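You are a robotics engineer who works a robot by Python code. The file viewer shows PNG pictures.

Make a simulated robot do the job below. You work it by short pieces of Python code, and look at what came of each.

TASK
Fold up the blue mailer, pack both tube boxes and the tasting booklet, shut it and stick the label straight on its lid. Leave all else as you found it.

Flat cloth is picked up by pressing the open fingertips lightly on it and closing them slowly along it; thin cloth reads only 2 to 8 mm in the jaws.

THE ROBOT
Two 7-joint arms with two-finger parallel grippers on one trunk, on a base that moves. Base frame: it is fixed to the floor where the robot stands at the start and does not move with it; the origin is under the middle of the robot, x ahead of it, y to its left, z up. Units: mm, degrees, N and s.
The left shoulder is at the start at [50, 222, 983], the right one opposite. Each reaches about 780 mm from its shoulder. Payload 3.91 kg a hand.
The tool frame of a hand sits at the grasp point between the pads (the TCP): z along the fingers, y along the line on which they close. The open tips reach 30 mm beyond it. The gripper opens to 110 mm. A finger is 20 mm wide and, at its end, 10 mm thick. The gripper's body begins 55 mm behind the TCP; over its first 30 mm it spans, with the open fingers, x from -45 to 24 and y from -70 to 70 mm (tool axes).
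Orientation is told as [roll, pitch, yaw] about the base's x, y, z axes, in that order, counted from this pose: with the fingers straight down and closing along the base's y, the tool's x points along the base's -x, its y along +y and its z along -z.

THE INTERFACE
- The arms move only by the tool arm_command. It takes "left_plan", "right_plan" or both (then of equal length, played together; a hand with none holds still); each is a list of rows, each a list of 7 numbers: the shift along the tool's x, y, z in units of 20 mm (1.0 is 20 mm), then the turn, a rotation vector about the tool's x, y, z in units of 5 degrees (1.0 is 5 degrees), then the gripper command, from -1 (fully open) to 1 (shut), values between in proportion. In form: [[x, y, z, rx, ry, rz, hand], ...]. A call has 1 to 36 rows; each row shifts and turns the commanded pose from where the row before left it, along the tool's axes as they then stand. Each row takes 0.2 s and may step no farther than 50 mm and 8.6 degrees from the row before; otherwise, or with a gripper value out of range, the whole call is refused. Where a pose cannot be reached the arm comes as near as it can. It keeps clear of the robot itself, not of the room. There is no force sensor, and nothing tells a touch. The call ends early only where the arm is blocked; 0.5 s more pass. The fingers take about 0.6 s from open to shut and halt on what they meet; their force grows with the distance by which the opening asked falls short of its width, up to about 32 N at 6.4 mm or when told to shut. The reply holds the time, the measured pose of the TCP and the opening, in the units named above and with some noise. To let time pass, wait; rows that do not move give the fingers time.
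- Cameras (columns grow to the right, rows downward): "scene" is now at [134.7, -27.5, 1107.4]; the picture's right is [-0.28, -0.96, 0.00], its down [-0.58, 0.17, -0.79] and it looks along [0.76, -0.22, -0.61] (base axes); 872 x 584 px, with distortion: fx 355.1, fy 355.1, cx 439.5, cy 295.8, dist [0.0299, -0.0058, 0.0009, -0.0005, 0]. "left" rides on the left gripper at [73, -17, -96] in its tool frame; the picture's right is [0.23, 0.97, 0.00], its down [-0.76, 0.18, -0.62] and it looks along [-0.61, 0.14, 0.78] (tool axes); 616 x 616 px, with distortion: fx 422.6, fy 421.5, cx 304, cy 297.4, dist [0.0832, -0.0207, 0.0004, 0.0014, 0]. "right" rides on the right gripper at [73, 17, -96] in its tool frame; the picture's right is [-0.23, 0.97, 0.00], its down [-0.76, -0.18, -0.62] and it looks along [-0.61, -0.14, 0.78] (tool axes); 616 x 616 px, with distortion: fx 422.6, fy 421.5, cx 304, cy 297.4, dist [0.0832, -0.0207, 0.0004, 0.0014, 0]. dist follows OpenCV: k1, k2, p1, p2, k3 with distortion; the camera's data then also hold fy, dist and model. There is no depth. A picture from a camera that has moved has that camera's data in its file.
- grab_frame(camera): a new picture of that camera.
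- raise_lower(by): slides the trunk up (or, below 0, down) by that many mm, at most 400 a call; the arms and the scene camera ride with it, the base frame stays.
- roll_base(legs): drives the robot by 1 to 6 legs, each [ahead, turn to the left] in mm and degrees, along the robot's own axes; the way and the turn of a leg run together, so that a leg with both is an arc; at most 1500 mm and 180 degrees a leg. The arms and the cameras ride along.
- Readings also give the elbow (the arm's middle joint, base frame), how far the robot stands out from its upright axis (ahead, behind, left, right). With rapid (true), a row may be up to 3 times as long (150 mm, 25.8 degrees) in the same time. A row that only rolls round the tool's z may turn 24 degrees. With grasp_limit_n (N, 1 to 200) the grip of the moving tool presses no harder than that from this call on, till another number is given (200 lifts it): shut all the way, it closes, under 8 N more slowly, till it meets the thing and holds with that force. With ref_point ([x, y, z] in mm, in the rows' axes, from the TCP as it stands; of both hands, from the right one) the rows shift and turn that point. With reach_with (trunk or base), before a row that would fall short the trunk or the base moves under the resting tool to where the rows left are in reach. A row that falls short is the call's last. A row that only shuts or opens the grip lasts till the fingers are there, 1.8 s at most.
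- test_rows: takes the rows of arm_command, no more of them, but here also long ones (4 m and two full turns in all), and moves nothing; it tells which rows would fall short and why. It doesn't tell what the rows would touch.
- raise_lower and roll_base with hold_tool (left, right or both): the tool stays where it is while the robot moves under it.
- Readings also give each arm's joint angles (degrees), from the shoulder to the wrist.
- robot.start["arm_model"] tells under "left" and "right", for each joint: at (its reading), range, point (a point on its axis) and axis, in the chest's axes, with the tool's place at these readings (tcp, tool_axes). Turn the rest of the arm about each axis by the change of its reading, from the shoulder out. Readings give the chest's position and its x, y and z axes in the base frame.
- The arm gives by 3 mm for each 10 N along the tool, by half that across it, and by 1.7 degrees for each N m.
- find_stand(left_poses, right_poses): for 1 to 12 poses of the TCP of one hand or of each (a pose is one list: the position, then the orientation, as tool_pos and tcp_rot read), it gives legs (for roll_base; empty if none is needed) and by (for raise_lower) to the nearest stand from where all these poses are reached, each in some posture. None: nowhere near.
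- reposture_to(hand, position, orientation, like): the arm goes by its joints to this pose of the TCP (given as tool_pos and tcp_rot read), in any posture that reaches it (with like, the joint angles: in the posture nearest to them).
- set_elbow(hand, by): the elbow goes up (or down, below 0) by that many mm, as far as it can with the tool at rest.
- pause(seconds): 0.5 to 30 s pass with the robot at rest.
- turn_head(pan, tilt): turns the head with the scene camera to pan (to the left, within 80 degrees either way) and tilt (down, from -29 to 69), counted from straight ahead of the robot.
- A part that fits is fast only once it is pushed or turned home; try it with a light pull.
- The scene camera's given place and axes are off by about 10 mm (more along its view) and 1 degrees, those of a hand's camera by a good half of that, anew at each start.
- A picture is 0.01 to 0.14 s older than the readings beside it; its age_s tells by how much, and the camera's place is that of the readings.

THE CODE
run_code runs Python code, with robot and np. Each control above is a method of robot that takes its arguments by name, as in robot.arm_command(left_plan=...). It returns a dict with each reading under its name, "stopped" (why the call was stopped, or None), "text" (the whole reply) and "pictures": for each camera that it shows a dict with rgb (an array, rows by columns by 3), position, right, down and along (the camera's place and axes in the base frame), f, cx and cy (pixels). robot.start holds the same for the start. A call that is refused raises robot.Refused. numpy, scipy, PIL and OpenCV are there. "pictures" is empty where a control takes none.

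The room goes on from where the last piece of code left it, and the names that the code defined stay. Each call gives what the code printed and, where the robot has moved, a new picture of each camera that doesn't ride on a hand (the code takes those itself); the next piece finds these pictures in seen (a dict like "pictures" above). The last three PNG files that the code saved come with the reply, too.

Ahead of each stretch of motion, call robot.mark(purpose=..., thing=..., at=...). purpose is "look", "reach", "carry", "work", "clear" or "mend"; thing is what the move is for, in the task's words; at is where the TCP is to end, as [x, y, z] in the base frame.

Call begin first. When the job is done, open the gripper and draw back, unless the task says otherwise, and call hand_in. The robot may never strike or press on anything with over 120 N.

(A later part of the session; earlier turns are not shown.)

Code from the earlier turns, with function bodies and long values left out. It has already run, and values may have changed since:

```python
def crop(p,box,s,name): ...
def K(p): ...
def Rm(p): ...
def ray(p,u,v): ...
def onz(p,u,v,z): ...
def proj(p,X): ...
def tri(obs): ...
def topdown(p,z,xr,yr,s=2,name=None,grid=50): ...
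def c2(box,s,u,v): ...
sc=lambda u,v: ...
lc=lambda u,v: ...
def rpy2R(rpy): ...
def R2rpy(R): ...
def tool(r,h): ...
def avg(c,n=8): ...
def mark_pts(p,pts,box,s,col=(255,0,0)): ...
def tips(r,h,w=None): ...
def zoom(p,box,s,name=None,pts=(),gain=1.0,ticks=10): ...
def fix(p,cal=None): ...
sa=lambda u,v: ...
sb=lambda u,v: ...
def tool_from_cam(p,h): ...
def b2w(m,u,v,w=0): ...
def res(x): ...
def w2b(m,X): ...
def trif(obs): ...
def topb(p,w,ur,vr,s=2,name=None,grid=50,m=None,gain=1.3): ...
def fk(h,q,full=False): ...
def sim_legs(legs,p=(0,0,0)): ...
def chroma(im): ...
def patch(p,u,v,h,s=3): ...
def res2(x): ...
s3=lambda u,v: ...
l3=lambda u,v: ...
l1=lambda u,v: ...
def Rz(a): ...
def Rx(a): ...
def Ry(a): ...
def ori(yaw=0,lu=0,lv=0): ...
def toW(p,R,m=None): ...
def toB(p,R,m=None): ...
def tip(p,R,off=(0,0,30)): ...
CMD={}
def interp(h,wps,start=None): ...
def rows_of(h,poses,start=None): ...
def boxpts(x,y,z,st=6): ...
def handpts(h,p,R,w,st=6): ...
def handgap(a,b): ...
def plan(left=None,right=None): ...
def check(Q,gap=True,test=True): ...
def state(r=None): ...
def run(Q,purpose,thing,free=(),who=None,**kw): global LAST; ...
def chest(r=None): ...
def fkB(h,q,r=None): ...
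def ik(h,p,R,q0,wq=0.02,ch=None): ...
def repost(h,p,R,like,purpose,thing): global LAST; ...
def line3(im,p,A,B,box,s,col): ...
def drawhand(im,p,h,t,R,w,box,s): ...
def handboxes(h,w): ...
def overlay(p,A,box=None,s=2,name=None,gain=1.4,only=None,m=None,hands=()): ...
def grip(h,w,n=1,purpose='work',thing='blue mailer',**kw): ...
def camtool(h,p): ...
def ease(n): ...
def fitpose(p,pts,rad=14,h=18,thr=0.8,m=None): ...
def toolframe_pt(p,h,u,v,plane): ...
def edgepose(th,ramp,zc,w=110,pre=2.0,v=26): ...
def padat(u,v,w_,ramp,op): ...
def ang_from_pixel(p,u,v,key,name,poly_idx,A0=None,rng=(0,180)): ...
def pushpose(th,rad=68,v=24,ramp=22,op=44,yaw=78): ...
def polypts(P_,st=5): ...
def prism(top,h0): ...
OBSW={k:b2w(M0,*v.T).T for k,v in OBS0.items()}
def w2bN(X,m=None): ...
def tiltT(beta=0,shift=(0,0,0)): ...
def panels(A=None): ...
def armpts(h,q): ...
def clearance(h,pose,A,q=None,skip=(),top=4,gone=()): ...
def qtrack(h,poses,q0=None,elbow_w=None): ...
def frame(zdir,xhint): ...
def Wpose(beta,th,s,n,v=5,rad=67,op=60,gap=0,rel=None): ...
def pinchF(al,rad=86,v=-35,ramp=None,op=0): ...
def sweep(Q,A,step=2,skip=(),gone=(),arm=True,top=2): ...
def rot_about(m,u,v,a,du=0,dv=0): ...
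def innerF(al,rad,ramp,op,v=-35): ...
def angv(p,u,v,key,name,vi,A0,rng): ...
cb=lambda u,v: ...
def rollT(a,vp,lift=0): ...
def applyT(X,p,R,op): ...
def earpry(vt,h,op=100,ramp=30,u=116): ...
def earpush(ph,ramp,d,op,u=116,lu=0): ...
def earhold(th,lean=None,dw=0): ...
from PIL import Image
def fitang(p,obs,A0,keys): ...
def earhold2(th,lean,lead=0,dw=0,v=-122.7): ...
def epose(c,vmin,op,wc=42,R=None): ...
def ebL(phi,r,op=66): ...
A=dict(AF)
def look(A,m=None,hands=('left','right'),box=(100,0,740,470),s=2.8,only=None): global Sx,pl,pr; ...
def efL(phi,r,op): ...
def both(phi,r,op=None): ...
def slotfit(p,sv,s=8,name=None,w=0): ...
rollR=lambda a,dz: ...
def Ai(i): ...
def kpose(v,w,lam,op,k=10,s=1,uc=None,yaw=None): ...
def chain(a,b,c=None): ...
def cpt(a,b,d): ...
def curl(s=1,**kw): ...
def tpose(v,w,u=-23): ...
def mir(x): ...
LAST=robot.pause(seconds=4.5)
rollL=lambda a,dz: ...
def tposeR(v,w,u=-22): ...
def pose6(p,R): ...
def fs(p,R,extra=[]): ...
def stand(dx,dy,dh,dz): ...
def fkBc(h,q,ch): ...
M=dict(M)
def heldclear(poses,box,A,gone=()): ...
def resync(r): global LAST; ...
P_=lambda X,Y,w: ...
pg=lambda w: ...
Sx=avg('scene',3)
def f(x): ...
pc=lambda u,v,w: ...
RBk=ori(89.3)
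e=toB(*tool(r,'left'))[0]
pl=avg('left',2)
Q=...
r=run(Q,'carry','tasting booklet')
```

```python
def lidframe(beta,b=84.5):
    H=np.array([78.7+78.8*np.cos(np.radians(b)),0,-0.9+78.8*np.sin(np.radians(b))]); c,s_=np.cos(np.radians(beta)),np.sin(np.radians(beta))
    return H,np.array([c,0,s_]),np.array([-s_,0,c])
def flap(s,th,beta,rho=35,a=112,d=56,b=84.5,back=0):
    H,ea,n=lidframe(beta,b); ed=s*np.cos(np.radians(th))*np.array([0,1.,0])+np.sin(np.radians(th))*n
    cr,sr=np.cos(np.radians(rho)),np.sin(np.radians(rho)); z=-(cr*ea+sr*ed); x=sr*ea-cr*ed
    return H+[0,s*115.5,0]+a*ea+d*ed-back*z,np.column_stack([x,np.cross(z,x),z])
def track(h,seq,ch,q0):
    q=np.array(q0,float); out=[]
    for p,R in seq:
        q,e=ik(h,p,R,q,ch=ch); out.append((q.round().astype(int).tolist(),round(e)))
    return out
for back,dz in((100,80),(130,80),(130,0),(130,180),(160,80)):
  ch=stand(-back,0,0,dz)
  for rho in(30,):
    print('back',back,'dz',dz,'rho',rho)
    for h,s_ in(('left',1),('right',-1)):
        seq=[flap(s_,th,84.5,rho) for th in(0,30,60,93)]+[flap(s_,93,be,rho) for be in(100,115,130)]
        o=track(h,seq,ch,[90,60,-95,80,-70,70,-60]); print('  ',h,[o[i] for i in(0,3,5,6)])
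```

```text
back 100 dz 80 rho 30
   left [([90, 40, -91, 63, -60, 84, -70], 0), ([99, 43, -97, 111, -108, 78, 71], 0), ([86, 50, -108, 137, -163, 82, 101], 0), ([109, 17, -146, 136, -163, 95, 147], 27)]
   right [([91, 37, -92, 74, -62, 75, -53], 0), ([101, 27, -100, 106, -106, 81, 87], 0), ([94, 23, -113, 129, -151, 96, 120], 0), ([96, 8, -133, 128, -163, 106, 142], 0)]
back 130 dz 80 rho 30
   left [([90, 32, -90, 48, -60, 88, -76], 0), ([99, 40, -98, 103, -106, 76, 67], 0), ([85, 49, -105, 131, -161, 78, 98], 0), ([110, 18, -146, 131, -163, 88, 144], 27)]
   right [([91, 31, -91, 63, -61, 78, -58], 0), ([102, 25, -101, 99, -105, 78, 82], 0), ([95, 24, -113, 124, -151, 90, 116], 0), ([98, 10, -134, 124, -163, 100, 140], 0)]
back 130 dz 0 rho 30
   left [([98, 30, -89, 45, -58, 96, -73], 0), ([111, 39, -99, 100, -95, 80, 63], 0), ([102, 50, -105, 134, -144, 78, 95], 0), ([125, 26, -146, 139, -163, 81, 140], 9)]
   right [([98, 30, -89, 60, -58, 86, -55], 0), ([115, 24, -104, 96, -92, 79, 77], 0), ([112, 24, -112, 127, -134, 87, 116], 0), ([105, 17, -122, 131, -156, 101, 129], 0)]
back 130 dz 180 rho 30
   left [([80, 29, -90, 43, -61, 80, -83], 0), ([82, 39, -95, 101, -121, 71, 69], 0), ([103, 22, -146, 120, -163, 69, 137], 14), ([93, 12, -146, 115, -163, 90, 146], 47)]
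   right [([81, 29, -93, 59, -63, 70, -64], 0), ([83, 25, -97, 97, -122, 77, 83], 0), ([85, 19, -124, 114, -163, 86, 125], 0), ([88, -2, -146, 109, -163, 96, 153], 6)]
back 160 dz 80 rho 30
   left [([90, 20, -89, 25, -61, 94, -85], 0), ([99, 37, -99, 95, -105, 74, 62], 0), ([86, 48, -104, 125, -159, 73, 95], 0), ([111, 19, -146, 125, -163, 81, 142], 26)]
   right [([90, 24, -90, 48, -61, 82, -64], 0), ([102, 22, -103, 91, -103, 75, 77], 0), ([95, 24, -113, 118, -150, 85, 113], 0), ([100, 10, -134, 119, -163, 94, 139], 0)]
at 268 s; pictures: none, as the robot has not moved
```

```python
for back,dz in((110,-40),(110,-70),(125,-50)):
  ch=stand(-back,0,0,dz)
  for rho in(30,36):
    print('back',back,'dz',dz,'rho',rho,w2b(M,ch[0]).round())
    for h,s_ in(('left',1),('right',-1)):
        seq=[flap(s_,th,84.5,rho) for th in(0,15,30,45,60,75,93)]+[flap(s_,93,be,rho) for be in(92,100,108,115,122,128)]
        o=track(h,seq,ch,[90,60,-95,80,-70,70,-60]); print('  ',h,[o[i] for i in(0,6,11,12)],'elbow',fkBc(h,o[-1][0],ch)[3].round(),'wrist',fkBc(h,o[-1][0],ch)[5].round())
for rho in (25,30,35):
    for th in (0,30,60,93):
        p,R=flap(1,th,84.5,rho); print(rho,th,clearance('left',(*toW(p,R),2.5),{**A,'b':84.5,'dL':th},skip=[('tip','dL'),('fin','dL')],top=3))
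```

```text
back 110 dz -40 rho 30 [-448.  -63.  231.]
   left [([102, 34, -88, 51, -57, 98, -67], 0), ([119, 39, -101, 102, -89, 82, 63], 0), ([110, 50, -110, 143, -149, 83, 102], 0), ([100, 50, -108, 143, -161, 88, 103], 9)] elbow [-214.  386.  261.] wrist [-193.  104.  203.]
   right [([103, 33, -88, 65, -57, 88, -50], 0), ([123, 24, -105, 98, -85, 80, 77], 0), ([122, 20, -117, 134, -134, 90, 127], 0), ([119, 16, -120, 136, -142, 96, 133], 0)] elbow [-126. -336.  363.] wrist [-202. -108.  204.]
back 110 dz -40 rho 36 [-448.  -63.  231.]
   left [([100, 36, -86, 51, -54, 97, -68], 0), ([117, 41, -99, 107, -96, 81, 67], 0), ([103, 50, -107, 143, -159, 87, 102], 4), ([131, 26, -145, 143, -163, 84, 140], 12)] elbow [-197.  291.  397.] wrist [-199.   98.  183.]
   right [([101, 35, -86, 66, -54, 85, -52], 0), ([122, 25, -103, 103, -92, 80, 82], 0), ([118, 18, -117, 135, -141, 97, 129], 0), ([115, 14, -122, 136, -149, 104, 134], 0)] elbow [-116. -326.  345.] wrist [-208. -107.  182.]
back 110 dz -70 rho 30 [-448.  -63.  201.]
   left [([105, 32, -87, 47, -57, 102, -67], 0), ([123, 38, -101, 99, -85, 84, 61], 0), ([116, 51, -109, 142, -141, 82, 100], 0), ([106, 50, -105, 143, -152, 87, 101], 10)] elbow [-218.  386.  253.] wrist [-192.  102.  206.]
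   right [([106, 31, -88, 62, -56, 91, -50], 0), ([127, 23, -105, 95, -80, 82, 74], 0), ([128, 21, -115, 134, -128, 87, 124], 0), ([125, 17, -118, 136, -136, 93, 131], 0)] elbow [-142. -342.  360.] wrist [-201. -106.  203.]
back 110 dz -70 rho 36 [-448.  -63.  201.]
   left [([103, 34, -85, 48, -53, 101, -67], 0), ([121, 40, -99, 105, -92, 82, 65], 0), ([109, 51, -106, 143, -151, 86, 101], 5), ([102, 48, -106, 143, -163, 91, 103], 16)] elbow [-208.  379.  240.] wrist [-194.   96.  187.]
   right [([103, 34, -86, 63, -53, 88, -51], 0), ([126, 24, -104, 100, -88, 81, 79], 0), ([125, 19, -116, 135, -135, 93, 127], 0), ([122, 15, -120, 137, -143, 100, 133], 0)] elbow [-133. -331.  347.] wrist [-208. -107.  182.]
back 125 dz -50 rho 30 [-463.  -63.  221.]
   left [([103, 29, -88, 42, -58, 102, -71], 0), ([119, 37, -101, 98, -87, 82, 60], 0), ([112, 50, -110, 139, -146, 80, 100], 0), ([107, 50, -113, 142, -159, 84, 105], 0)] elbow [-234.  386.  274.] wrist [-201.  108.  201.]
   right [([103, 29, -88, 58, -57, 91, -53], 0), ([123, 23, -105, 93, -83, 80, 74], 0), ([123, 21, -116, 131, -133, 87, 124], 0), ([120, 17, -120, 134, -141, 93, 130], 0)] elbow [-144. -342.  357.] wrist [-205. -107.  201.]
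back 125 dz -50 rho 36 [-463.  -63.  221.]
   left [([101, 30, -85, 42, -54, 100, -71], 0), ([118, 40, -99, 103, -95, 80, 64], 0), ([107, 50, -109, 141, -157, 84, 102], 0), ([134, 28, -146, 143, -163, 80, 138], 1)] elbow [-225.  300.  395.] wrist [-210.  104.  183.]
   right [([101, 32, -86, 59, -54, 88, -54], 0), ([122, 24, -104, 98, -91, 80, 79], 0), ([120, 19, -117, 133, -141, 94, 126], 0), ([117, 16, -121, 134, -148, 100, 132], 0)] elbow [-137. -337.  344.] wrist [-208. -106.  185.]
25 0 [(20, 'cam', 'tuck'), (34, 'tip+1', 'lid'), (34, 'tip-1', 'lid')]
25 30 [(20, 'cam', 'tuck'), (34, 'tip+1', 'lid'), (34, 'tip-1', 'lid')]
25 60 [(19, 'cam', 'tuck'), (33, 'tip+1', 'lid'), (34, 'tip-1', 'lid')]
25 93 [(17, 'cam', 'tuck'), (33, 'tip+1', 'lid'), (33, 'tip-1', 'lid')]
30 0 [(31, 'cam', 'tuck'), (32, 'tip+1', 'lid'), (32, 'tip-1', 'lid')]
30 30 [(30, 'cam', 'tuck'), (32, 'tip+1', 'lid'), (32, 'tip-1', 'lid')]
30 60 [(28, 'cam', 'tuck'), (32, 'tip+1', 'lid'), (32, 'tip-1', 'lid')]
30 93 [(24, 'cam', 'tuck'), (31, 'tip+1', 'lid'), (31, 'tip-1', 'lid')]
35 0 [(31, 'tip+1', 'lid'), (31, 'tip-1', 'lid'), (41, 'rail', 'dL')]
35 30 [(30, 'tip+1', 'lid'), (30, 'tip-1', 'lid'), (41, 'cam', 'tuck')]
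35 60 [(30, 'tip+1', 'lid'), (30, 'tip-1', 'lid'), (38, 'cam', 'tuck')]
35 93 [(29, 'tip+1', 'lid'), (30, 'tip-1', 'lid'), (33, 'cam', 'tuck')]
at 268 s; pictures: none, as the robot has not moved
```

```python
import inspect
state()
print(A, M)
```

```text
left tcp [ 3.4 -2.2 46.3] err [ 0.4 -2.2  0.3] rot err [ 0.   0.1 -0.1] w 104.6 q [98, 23, -105, 115, -88, 76, -1] elbow [-22. 274. 307.]
right tcp [  -4.6 -294.3  144.8] err [-0.4  0.   0. ] rot err [0. 0. 0.] w 30.1 q [84, 84, -74, 128, -67, 80, -7] elbow [-214. -568.  270.]
t 268.0 stopped None chest [-338.  -58.  271.]
{'f': 85, 'efL': 90, 'efR': 90, 'b': 85, 'lid': 0, 'ebR': 90, 'ebL': 90, 'sL': 90, 'iL': 180, 'sR': 90, 'iR': 180} {'x': np.float64(623.7532295314057), 'y': np.float64(-229.99954996718347), 'yaw': np.float64(-11.12757726863434), 'z': 781.5720321059324, 'W': np.float64(161.48588871970114), 'Lc': np.float64(247.67677851430847), 'us': np.float64(41.925295186864005), 'vs': np.float64(119.78970792858374), 'ui': np.float64(72.86410817382965), 'vi': np.float64(287.2516123215575), 'vt': np.float64(289.3150328935121), 'un': np.float64(145.73321402277574), 'uf': np.float64(156.86722103294883), 'vf': np.float64(123.42095677077991), 'pa': np.float64(9.483796462453455), 'pz': np.float64(29.92715351113914), 'ue': np.float64(80.30209746365409), 've': np.float64(204.85537215934713)}
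at 268 s; pictures: none, as the robot has not moved
```

```python
look(A)
zoom(fix(Sx),(150,0,700,440),3,'z.png')
```

```text
at 268 s; pictures: o.png, o2.png, z.png
```

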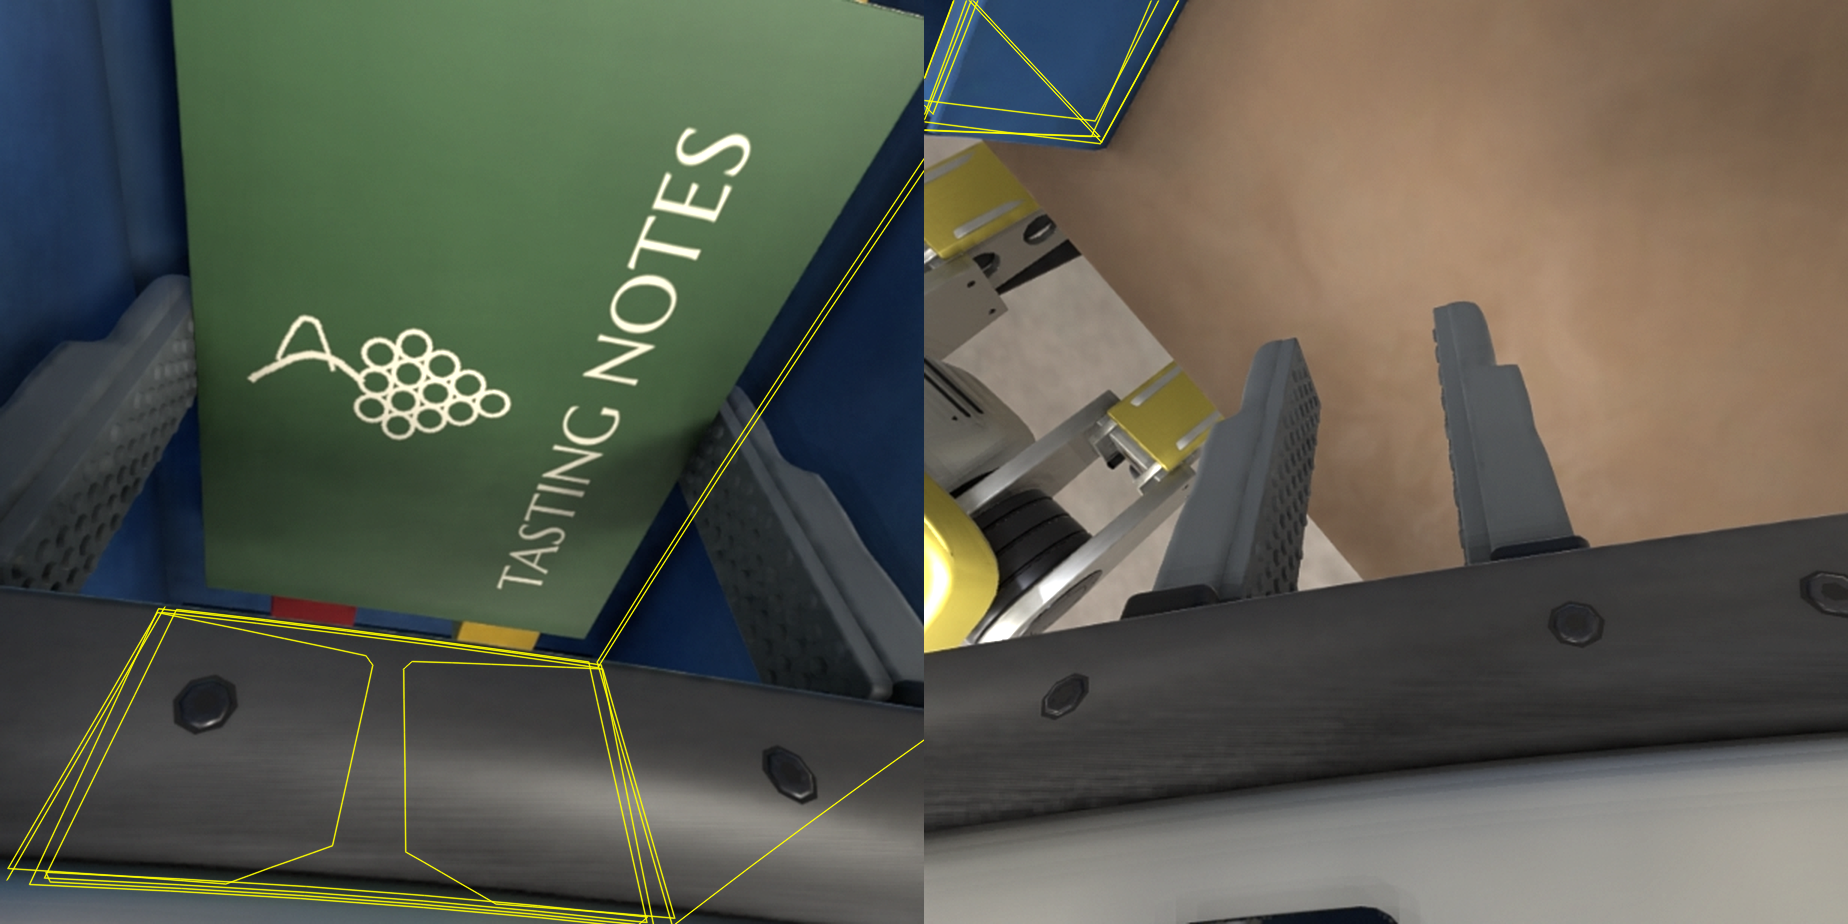

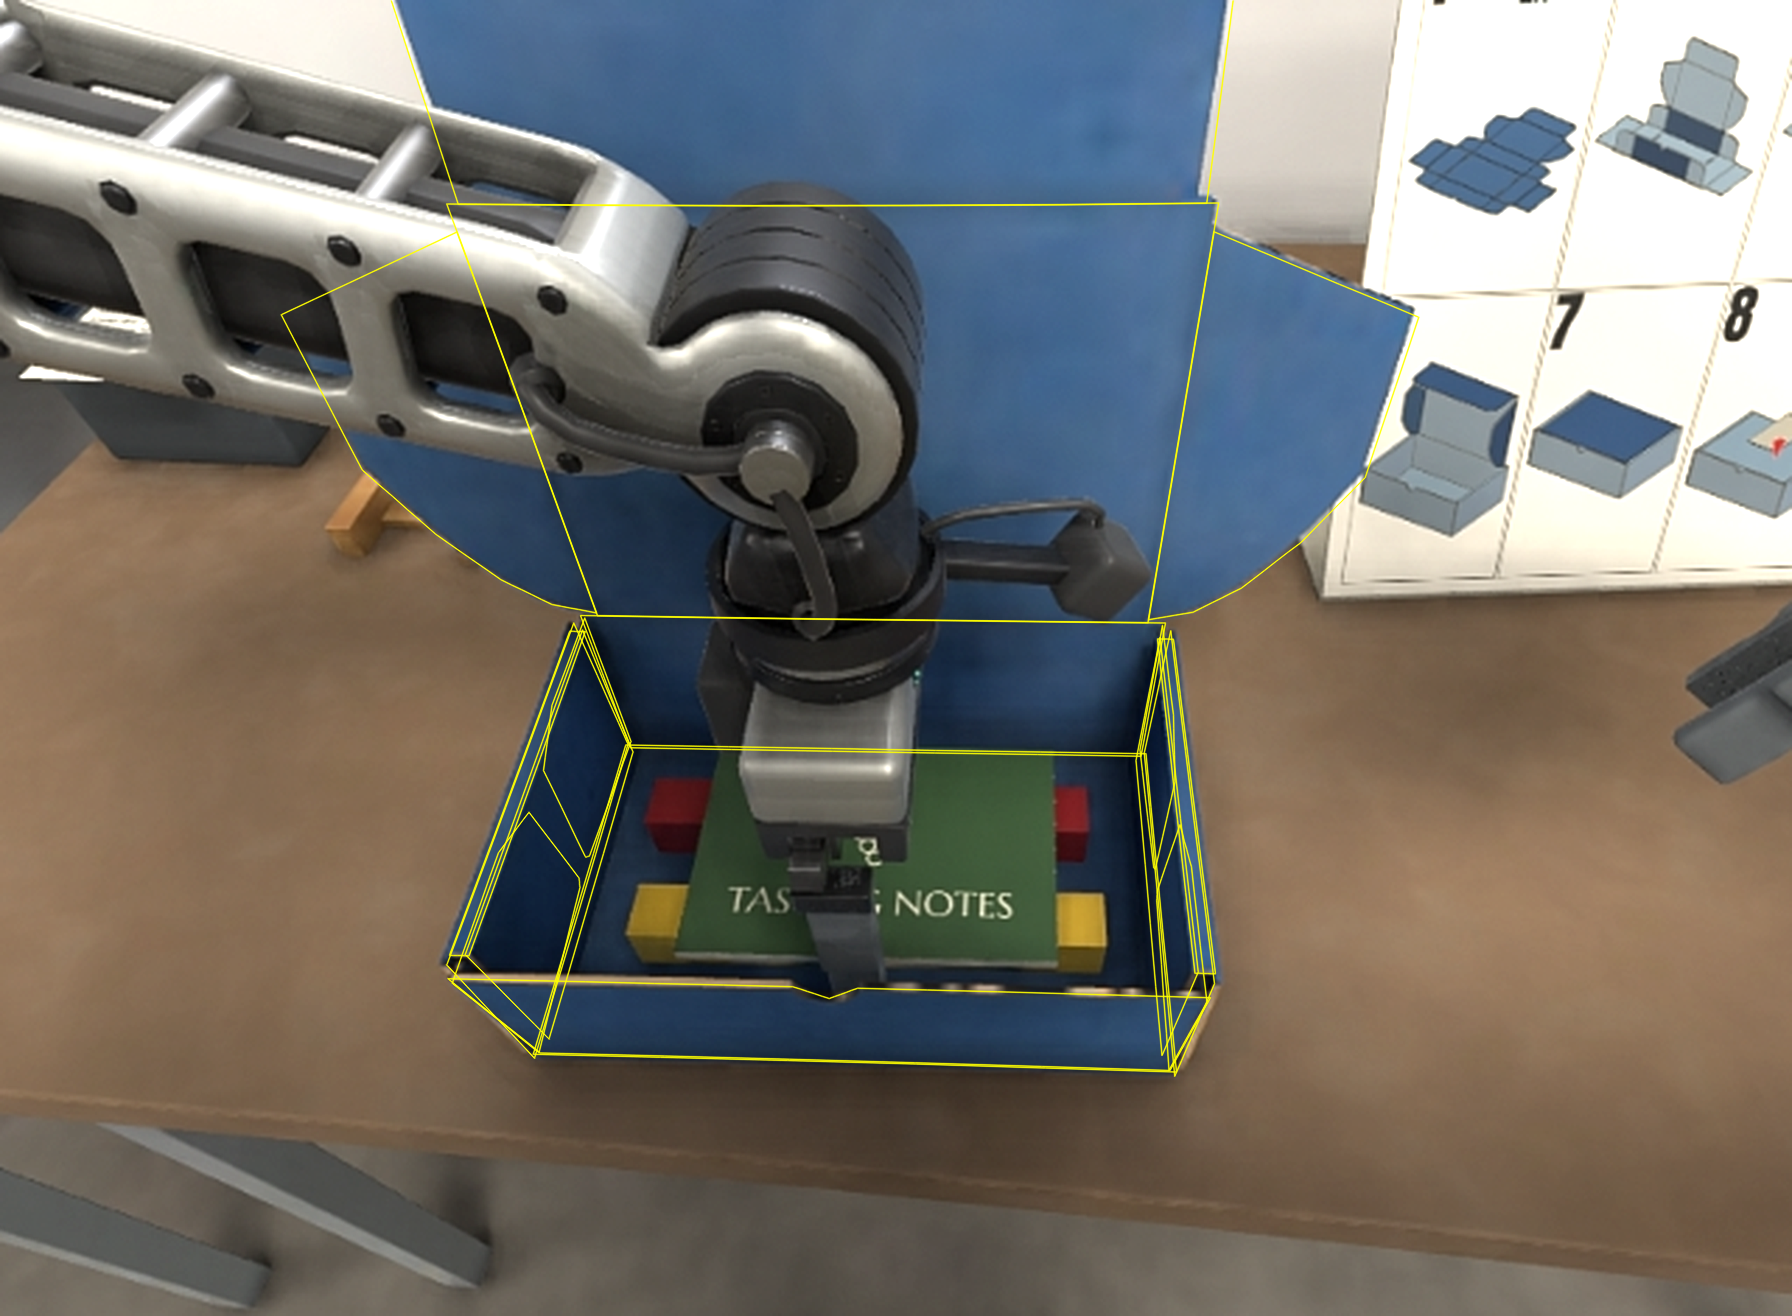

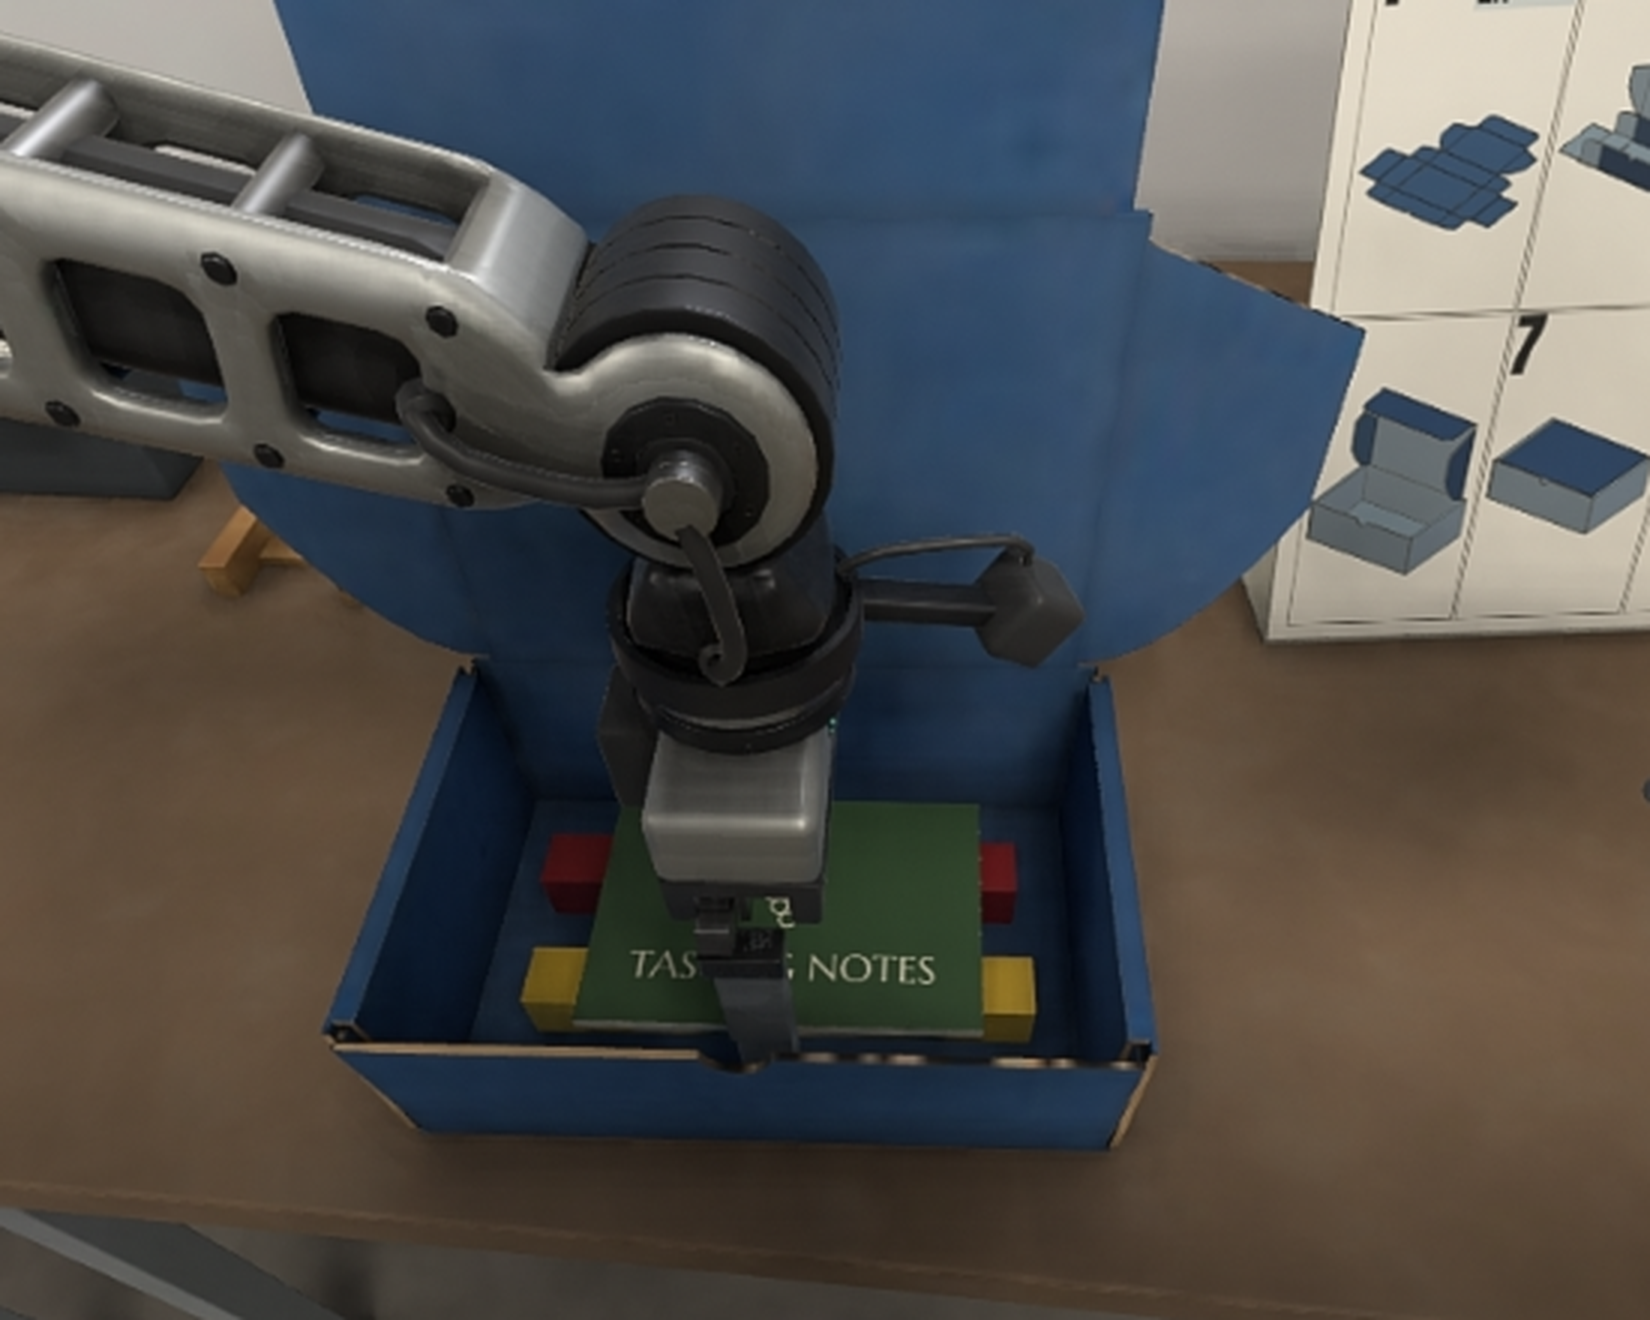

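```python
qL=LAST['left_joint angles']; qR=LAST['right_joint angles']
def flapseq(s,rho=30,bmax=130):
    seq=[flap(s,0,84.5,rho,back=65),flap(s,0,84.5,rho)]+[flap(s,t,84.5,rho) for t in(20,45,70,93)]+[flap(s,93,b,rho) for b in(100,115,125,bmax)]+[flap(s,93,bmax,rho,back=60)]
    return seq
for st in [(-125,0,0,-50),(-125,0,0,0),(-140,0,0,-50),(-125,0,0,-100)]:
    ch=stand(*st); print(st,w2b(M,ch[0]).round(0))
    for h,s,q in(('left',1,qL),('right',-1,qR)):
        print(h,track(h,flapseq(s),ch,q))
print(flap(1,0,84.5,30),flap(-1,0,84.5,30))
print(toB(*CMD['left'][:2]),toB(*CMD['right'][:2]))
```

```text
(-125, 0, 0, -50) [-463.  -63.  221.]
left [([110, 16, -103, 10, -47, 114, -86], 2), ([108, 28, -103, 41, -46, 98, -74], 0), ([114, 40, -106, 66, -49, 82, -47], 0), ([123, 45, -112, 86, -59, 69, -11], 0), ([131, 42, -118, 96, -70, 65, 27], 0), ([135, 32, -123, 98, -75, 68, 58], 0), ([138, 39, -124, 119, -100, 61, 80], 0), ([132, 44, -125, 134, -130, 67, 103], 0), ([125, 44, -128, 141, -151, 76, 114], 0), ([121, 43, -130, 143, -162, 81, 119], 0), ([101, 41, -98, 143, -147, 103, 103], 47)]
right [([103, 26, -73, 46, -67, 105, -55], 0), ([97, 28, -74, 57, -67, 96, -50], 0), ([97, 36, -75, 76, -72, 86, -22], 0), ([101, 39, -78, 91, -83, 82, 14], 0), ([105, 33, -83, 97, -92, 86, 48], 0), ([109, 24, -87, 93, -96, 94, 74], 0), ([108, 28, -89, 113, -112, 92, 90], 0), ([106, 28, -95, 127, -131, 96, 104], 0), ([103, 25, -103, 133, -146, 102, 112], 0), ([102, 23, -107, 134, -154, 105, 116], 0), ([109, 17, -105, 143, -142, 114, 127], 0)]
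(-125, 0, 0, 0) [-463.  -63.  271.]
left [([102, 26, -82, 31, -64, 108, -77], 0), ([95, 32, -82, 47, -63, 98, -70], 0), ([96, 43, -83, 70, -67, 85, -42], 0), ([99, 49, -86, 90, -78, 76, -6], 0), ([103, 48, -89, 100, -91, 77, 32], 0), ([105, 40, -92, 102, -99, 84, 63], 0), ([102, 47, -93, 121, -118, 80, 78], 0), ([96, 51, -98, 135, -145, 82, 92], 0), ([111, 45, -126, 140, -163, 81, 115], 0), ([125, 26, -146, 140, -163, 82, 140], 9), ([113, 29, -131, 143, -160, 100, 130], 41)]
right [([98, 30, -74, 54, -67, 99, -54], 0), ([91, 30, -75, 62, -69, 91, -51], 0), ([92, 38, -76, 80, -75, 81, -23], 0), ([95, 40, -79, 95, -88, 77, 14], 0), ([98, 35, -83, 101, -99, 83, 50], 0), ([101, 25, -86, 97, -103, 92, 77], 0), ([100, 29, -90, 116, -120, 92, 92], 0), ([97, 28, -98, 128, -141, 97, 105], 0), ([94, 25, -106, 132, -157, 103, 113], 0), ([95, 22, -113, 132, -163, 106, 119], 0), ([105, 13, -116, 141, -149, 114, 134], 0)]
(-140, 0, 0, -50) [-478.  -64.  221.]
left [([108, 15, -84, 8, -66, 113, -86], 12), ([102, 23, -83, 30, -63, 105, -76], 0), ([102, 38, -83, 60, -65, 91, -44], 0), ([105, 45, -86, 81, -74, 81, -8], 0), ([110, 44, -90, 92, -85, 80, 28], 0), ([113, 36, -94, 94, -92, 86, 58], 0), ([112, 45, -95, 115, -110, 80, 73], 0), ([106, 50, -98, 131, -134, 79, 88], 0), ([101, 51, -102, 138, -154, 82, 96], 0), ([109, 48, -118, 140, -163, 82, 109], 0), ([93, 45, -91, 143, -153, 100, 96], 36)]
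right [([104, 21, -74, 37, -68, 106, -60], 0), ([97, 25, -74, 50, -68, 97, -54], 0), ([98, 34, -76, 71, -72, 87, -25], 0), ([101, 37, -79, 87, -83, 81, 11], 0), ([105, 32, -83, 93, -92, 85, 45], 0), ([109, 23, -87, 89, -96, 93, 71], 0), ([108, 28, -90, 110, -112, 90, 87], 0), ([105, 28, -96, 124, -132, 94, 102], 0), ([103, 26, -102, 130, -147, 99, 110], 0), ([101, 24, -107, 132, -155, 102, 114], 0), ([104, 20, -102, 140, -147, 114, 119], 0)]
(-125, 0, 0, -100) [-463.  -63.  171.]
left [([117, 14, -135, 10, -17, 114, -86], 15), ([119, 19, -135, 30, -16, 101, -82], 0), ([134, 28, -142, 60, -17, 79, -60], 0), ([146, 31, -146, 80, -26, 62, -28], 0), ([152, 27, -146, 91, -39, 55, 10], 0), ([154, 18, -146, 92, -46, 57, 41], 0), ([160, 24, -146, 114, -75, 43, 70], 0), ([157, 32, -142, 131, -116, 50, 105], 0), ([150, 35, -141, 140, -139, 62, 122], 0), ([145, 34, -141, 143, -149, 69, 128], 0), ([138, 41, -116, 143, -125, 82, 110], 39)]
right [([110, 19, -73, 33, -67, 111, -58], 0), ([102, 24, -73, 50, -66, 101, -50], 0), ([103, 33, -74, 71, -70, 91, -22], 0), ([107, 36, -78, 86, -79, 86, 12], 0), ([112, 31, -82, 91, -87, 89, 45], 0), ([116, 22, -87, 88, -90, 96, 70], 0), ([116, 27, -89, 109, -104, 92, 86], 0), ([114, 28, -93, 124, -122, 94, 101], 0), ([113, 26, -99, 132, -136, 99, 110], 0), ([111, 25, -103, 134, -143, 102, 115], 0), ([114, 20, -96, 142, -133, 113, 120], 0)]
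(array([ 96.98736958, 171.5       , 189.02159465]), array([[ 4.79228763e-02, -9.95396198e-01, -8.30048565e-02],
       [-8.66025404e-01,  6.93889390e-18, -5.00000000e-01],
       [ 4.97698099e-01,  9.58457525e-02, -8.62038395e-01]])) (array([  96.98736958, -171.5       ,  189.02159465]), array([[ 4.79228763e-02,  9.95396198e-01, -8.30048565e-02],
       [ 8.66025404e-01,  6.93889390e-18,  5.00000000e-01],
       [ 4.97698099e-01, -9.58457525e-02, -8.62038395e-01]]))
(array([3.00000000e+00, 1.57651669e-14, 4.60000000e+01]), array([[-2.49551659e-16, -1.00000000e+00,  0.00000000e+00],
       [-1.00000000e+00,  2.51159532e-16,  0.00000000e+00],
       [ 0.00000000e+00,  0.00000000e+00, -1.00000000e+00]])) (array([  -4.22486984, -294.34963204,  144.82796789]), array([[ 0.57964357,  0.81484434,  0.00648323],
       [ 0.73732556, -0.52785438,  0.42156941],
       [ 0.34693565, -0.23957975, -0.90677296]]))
at 268 s; pictures: none, as the robot has not moved
```

```python
def Rlean(el,yaw=0):
    "hand pointing +u and down by el, camera on the upper side, closing along v; then yawed"
    c,s_=np.cos(np.radians(el)),np.sin(np.radians(el)); z=np.array([c,0,-s_]); x=np.array([s_,0,c])
    return Rz(yaw)@np.column_stack([x,np.cross(z,x),z])
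def tuckpt(beta,phi,d,b=84.5,off=1.5):
    H,ea,n=lidframe(beta,b); g=np.radians(beta+phi); et=np.array([np.cos(g),0,np.sin(g)]); no=np.array([np.sin(g),0,-np.cos(g)])
    return H+153*ea+d*et+off*no,et,no
def tipat(p,R): return np.array(p,float)-R@[0,0,30],R
for st in [(-125,0,0,-50),(-125,0,0,-20)]:
  ch=stand(*st); print('==',st)
  for h,s,q in(('left',1,qL),('right',-1,qR)):
    base=flapseq(s,30,126)[:-1]
    ret=[flap(s,93,126,22,a=135,d=58),flap(s,93,126,15,a=165,d=60)]
    Rb=Rlean(35,-90*s)
    br=[tipat((0,s*190,190),Rlean(40,-45*s)),tipat((110,s*150,110),Rb),tipat((98,s*65,60),Rb)]
    print(h,'brace',track(h,base+ret+br,ch,q)[len(base)-1:])
    for el in(50,60):
        Rp=Rlean(el)
        pu=[tipat(tuckpt(be,ph,55)[0]+[0,-s*20,0],Rp) for be,ph in((124,0),(130,30),(138,60),(148,95),(160,100))]
        print(h,'push',el,track(h,base+ret+pu,ch,q)[len(base)+2:])
```

```text
== (-125, 0, 0, -50)
left brace [([125, 44, -128, 142, -153, 77, 115], 0), ([131, 46, -124, 142, -135, 73, 108], 0), ([137, 48, -119, 141, -118, 71, 99], 0), ([124, 77, -107, 113, -66, 53, -13], 0), ([90, 36, -87, 43, -38, 88, -85], 0), ([85, 36, -88, 59, -39, 71, -80], 0)]
left push 50 [([138, 22, -100, 110, -85, 79, 85], 0), ([139, 22, -100, 120, -87, 78, 95], 0), ([136, 20, -103, 128, -93, 76, 106], 0), ([130, 17, -110, 130, -104, 74, 113], 0), ([125, 15, -113, 131, -111, 73, 118], 0)]
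left push 60 [([135, 20, -97, 101, -77, 84, 77], 0), ([135, 22, -98, 112, -78, 82, 86], 0), ([132, 22, -101, 121, -83, 78, 95], 0), ([127, 20, -106, 123, -93, 74, 101], 0), ([123, 19, -110, 125, -99, 72, 105], 0)]
right brace [([103, 25, -103, 133, -148, 102, 113], 0), ([105, 27, -96, 133, -134, 102, 110], 0), ([108, 27, -88, 133, -120, 102, 107], 0), ([96, 67, -73, 125, -90, 60, 20], 0), ([76, 36, -59, 65, -62, 79, -63], 0), ([71, 29, -62, 70, -67, 68, -58], 0)]
right push 50 [([116, 1, -76, 93, -104, 105, 91], 0), ([113, 1, -78, 103, -104, 107, 100], 0), ([109, 0, -82, 110, -107, 105, 108], 0), ([104, 0, -89, 111, -113, 101, 111], 0), ([101, 0, -93, 112, -117, 99, 113], 0)]
right push 60 [([114, 0, -73, 85, -98, 107, 85], 0), ([111, 1, -74, 96, -97, 107, 95], 0), ([107, 1, -78, 104, -100, 105, 102], 0), ([102, 2, -84, 106, -106, 101, 104], 0), ([99, 2, -88, 107, -110, 98, 106], 0)]
== (-125, 0, 0, -20)
left brace [([98, 51, -108, 141, -163, 84, 102], 0), ([103, 52, -103, 142, -145, 84, 97], 0), ([109, 53, -97, 142, -128, 85, 93], 0), ([99, 79, -84, 115, -72, 54, -13], 0), ([82, 35, -71, 43, -50, 90, -85], 0), ([75, 34, -73, 58, -52, 74, -78], 0)]
left push 50 [([118, 22, -84, 114, -99, 94, 88], 0), ([117, 22, -85, 123, -101, 95, 98], 0), ([112, 21, -90, 130, -107, 94, 106], 0), ([107, 20, -97, 131, -117, 92, 109], 0), ([103, 19, -102, 131, -124, 90, 112], 0)]
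left push 60 [([117, 21, -81, 105, -91, 97, 82], 0), ([115, 22, -82, 116, -92, 96, 91], 0), ([111, 22, -86, 124, -97, 94, 98], 0), ([105, 22, -93, 125, -106, 90, 101], 0), ([101, 22, -97, 125, -112, 88, 103], 0)]
right brace [([97, 25, -105, 133, -154, 103, 114], 0), ([99, 26, -97, 134, -141, 103, 110], 0), ([102, 27, -89, 134, -127, 104, 108], 0), ([93, 69, -76, 127, -95, 55, 21], 0), ([72, 36, -59, 65, -62, 77, -65], 0), ([68, 29, -63, 68, -68, 66, -61], 0)]
right push 50 [([110, 1, -76, 97, -109, 106, 93], 0), ([108, 1, -78, 106, -109, 108, 102], 0), ([103, 0, -83, 112, -113, 107, 109], 0), ([98, 0, -90, 112, -119, 103, 111], 0), ([95, 0, -95, 112, -124, 101, 113], 0)]
right push 60 [([109, 1, -73, 89, -102, 108, 87], 0), ([106, 1, -74, 99, -102, 108, 97], 0), ([101, 1, -79, 106, -106, 106, 103], 0), ([96, 2, -85, 107, -112, 102, 105], 0), ([93, 2, -89, 108, -116, 99, 106], 0)]
at 268 s; pictures: none, as the robot has not moved
```

```python
A.update(b=84.5)
pL,RL_=flap(1,0,84.5,30,back=55); pR,RR_=flap(-1,0,84.5,30,back=55)
pL0=pL-[65,0,0]; pR0=pR-[65,0,0]
Rc=toB(*CMD['left'][:2])[1]
Qa=plan(left=[(2,np.array([3,0,46.]),Rc,110)])
st0=CMD['left'][2]; CMD['left'][2]=110
Qb=plan(left=[(3,np.array([3,0,100.]),Rc,110),(2,np.array([5,20,150.]),Rc,95),(7,pL0,RL_,40)],right=[(3,None,None,30),(9,pR0,RR_,40)])
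check(Qb); sweep(Qb,A,step=1); CMD['left'][2]=st0
print(st0,pL0,pR0)
```

```text
left 12 max step 38.5 mm 4.4 deg
right 12 max step 23.0 mm 3.7 deg
hand gap ((166, 'cam', 'cam'), 3) end ((318, 'cam', 'cam'), 11)
every row is in reach
left [(10, 'fin-1', 'b', 0), (12, 'fin-1', 'lid', 0), (12, 'tip-1', 'b', 0), (15, 'rail', 'lid', 0), (17, 'fin+1', 'f', 1), (17, 'tip-1', 'lid', 2), (26, 'fin-1', 'dL', 8), (27, 'rail', 'tuck', 7)] q_end [106.  67. -85. 103. -52.  93. -48.]
right [(34, 'tip+1', 'dR', 11), (44, 'fin+1', 'dR', 10), (69, 'tip+1', 'lid', 11), (75, 'tip+1', 'tuck', 11), (85, 'cam', 'tuck', 9), (87, 'rail', 'dR', 8), (88, 'tip-1', 'dR', 8), (100, 'cam', 'dR', 5)] q_end [ 93.  59. -67. 113. -59.  88. -25.]
0.0 [ 36.55263669 199.         236.43370635] [  36.55263669 -199.          236.43370635]
at 268 s; pictures: scene
```

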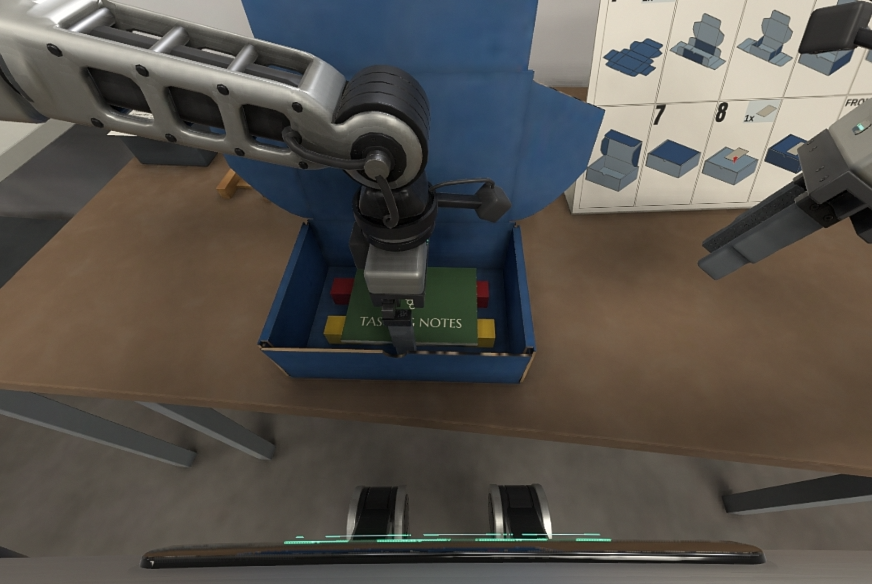

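```python
r=grip('left',110,1,'clear','tasting booklet',grasp_limit_n=200)
if r['left_grip_width']>108:
    Qb=plan(left=[(3,np.array([3,0,100.]),Rc,110),(2,np.array([5,20,150.]),Rc,95),(7,pL0,RL_,40)],right=[(3,None,None,30),(9,pR0,RR_,40)])
    r=run(Qb,'reach','dust flaps of the blue mailer')
    look(A)
```

```text
left tcp [ 3.4 -2.2 46.2] err [ 0.4 -2.2  0.2] rot err [ 0.1  0.1 -0.1] w 109.6 q [98, 23, -105, 115, -88, 76, -1] elbow [-22. 274. 307.]
right tcp [  -4.5 -294.3  144.7] err [-0.3  0.  -0.1] rot err [0. 0. 0.] w 30.1 q [84, 84, -74, 128, -67, 80, -7] elbow [-214. -568.  270.]
t 268.6 stopped None chest [-338.  -58.  271.]
left tcp [ 39.2 198.1 235.7] err [ 2.6 -0.9 -0.7] rot err [-0.2  0.1  0.3] w 39.8 q [107, 67, -86, 103, -52, 92, -48] elbow [-180.  437.  310.]
right tcp [  38.2 -197.7  236.8] err [1.7 1.3 0.4] rot err [0.3 0.3 0.3] w 39.9 q [94, 59, -68, 113, -59, 88, -25] elbow [ -97. -513.  288.]
t 271.7 stopped None chest [-338.  -56.  272.]
at 272 s; pictures: scene, o.png, o2.png
```

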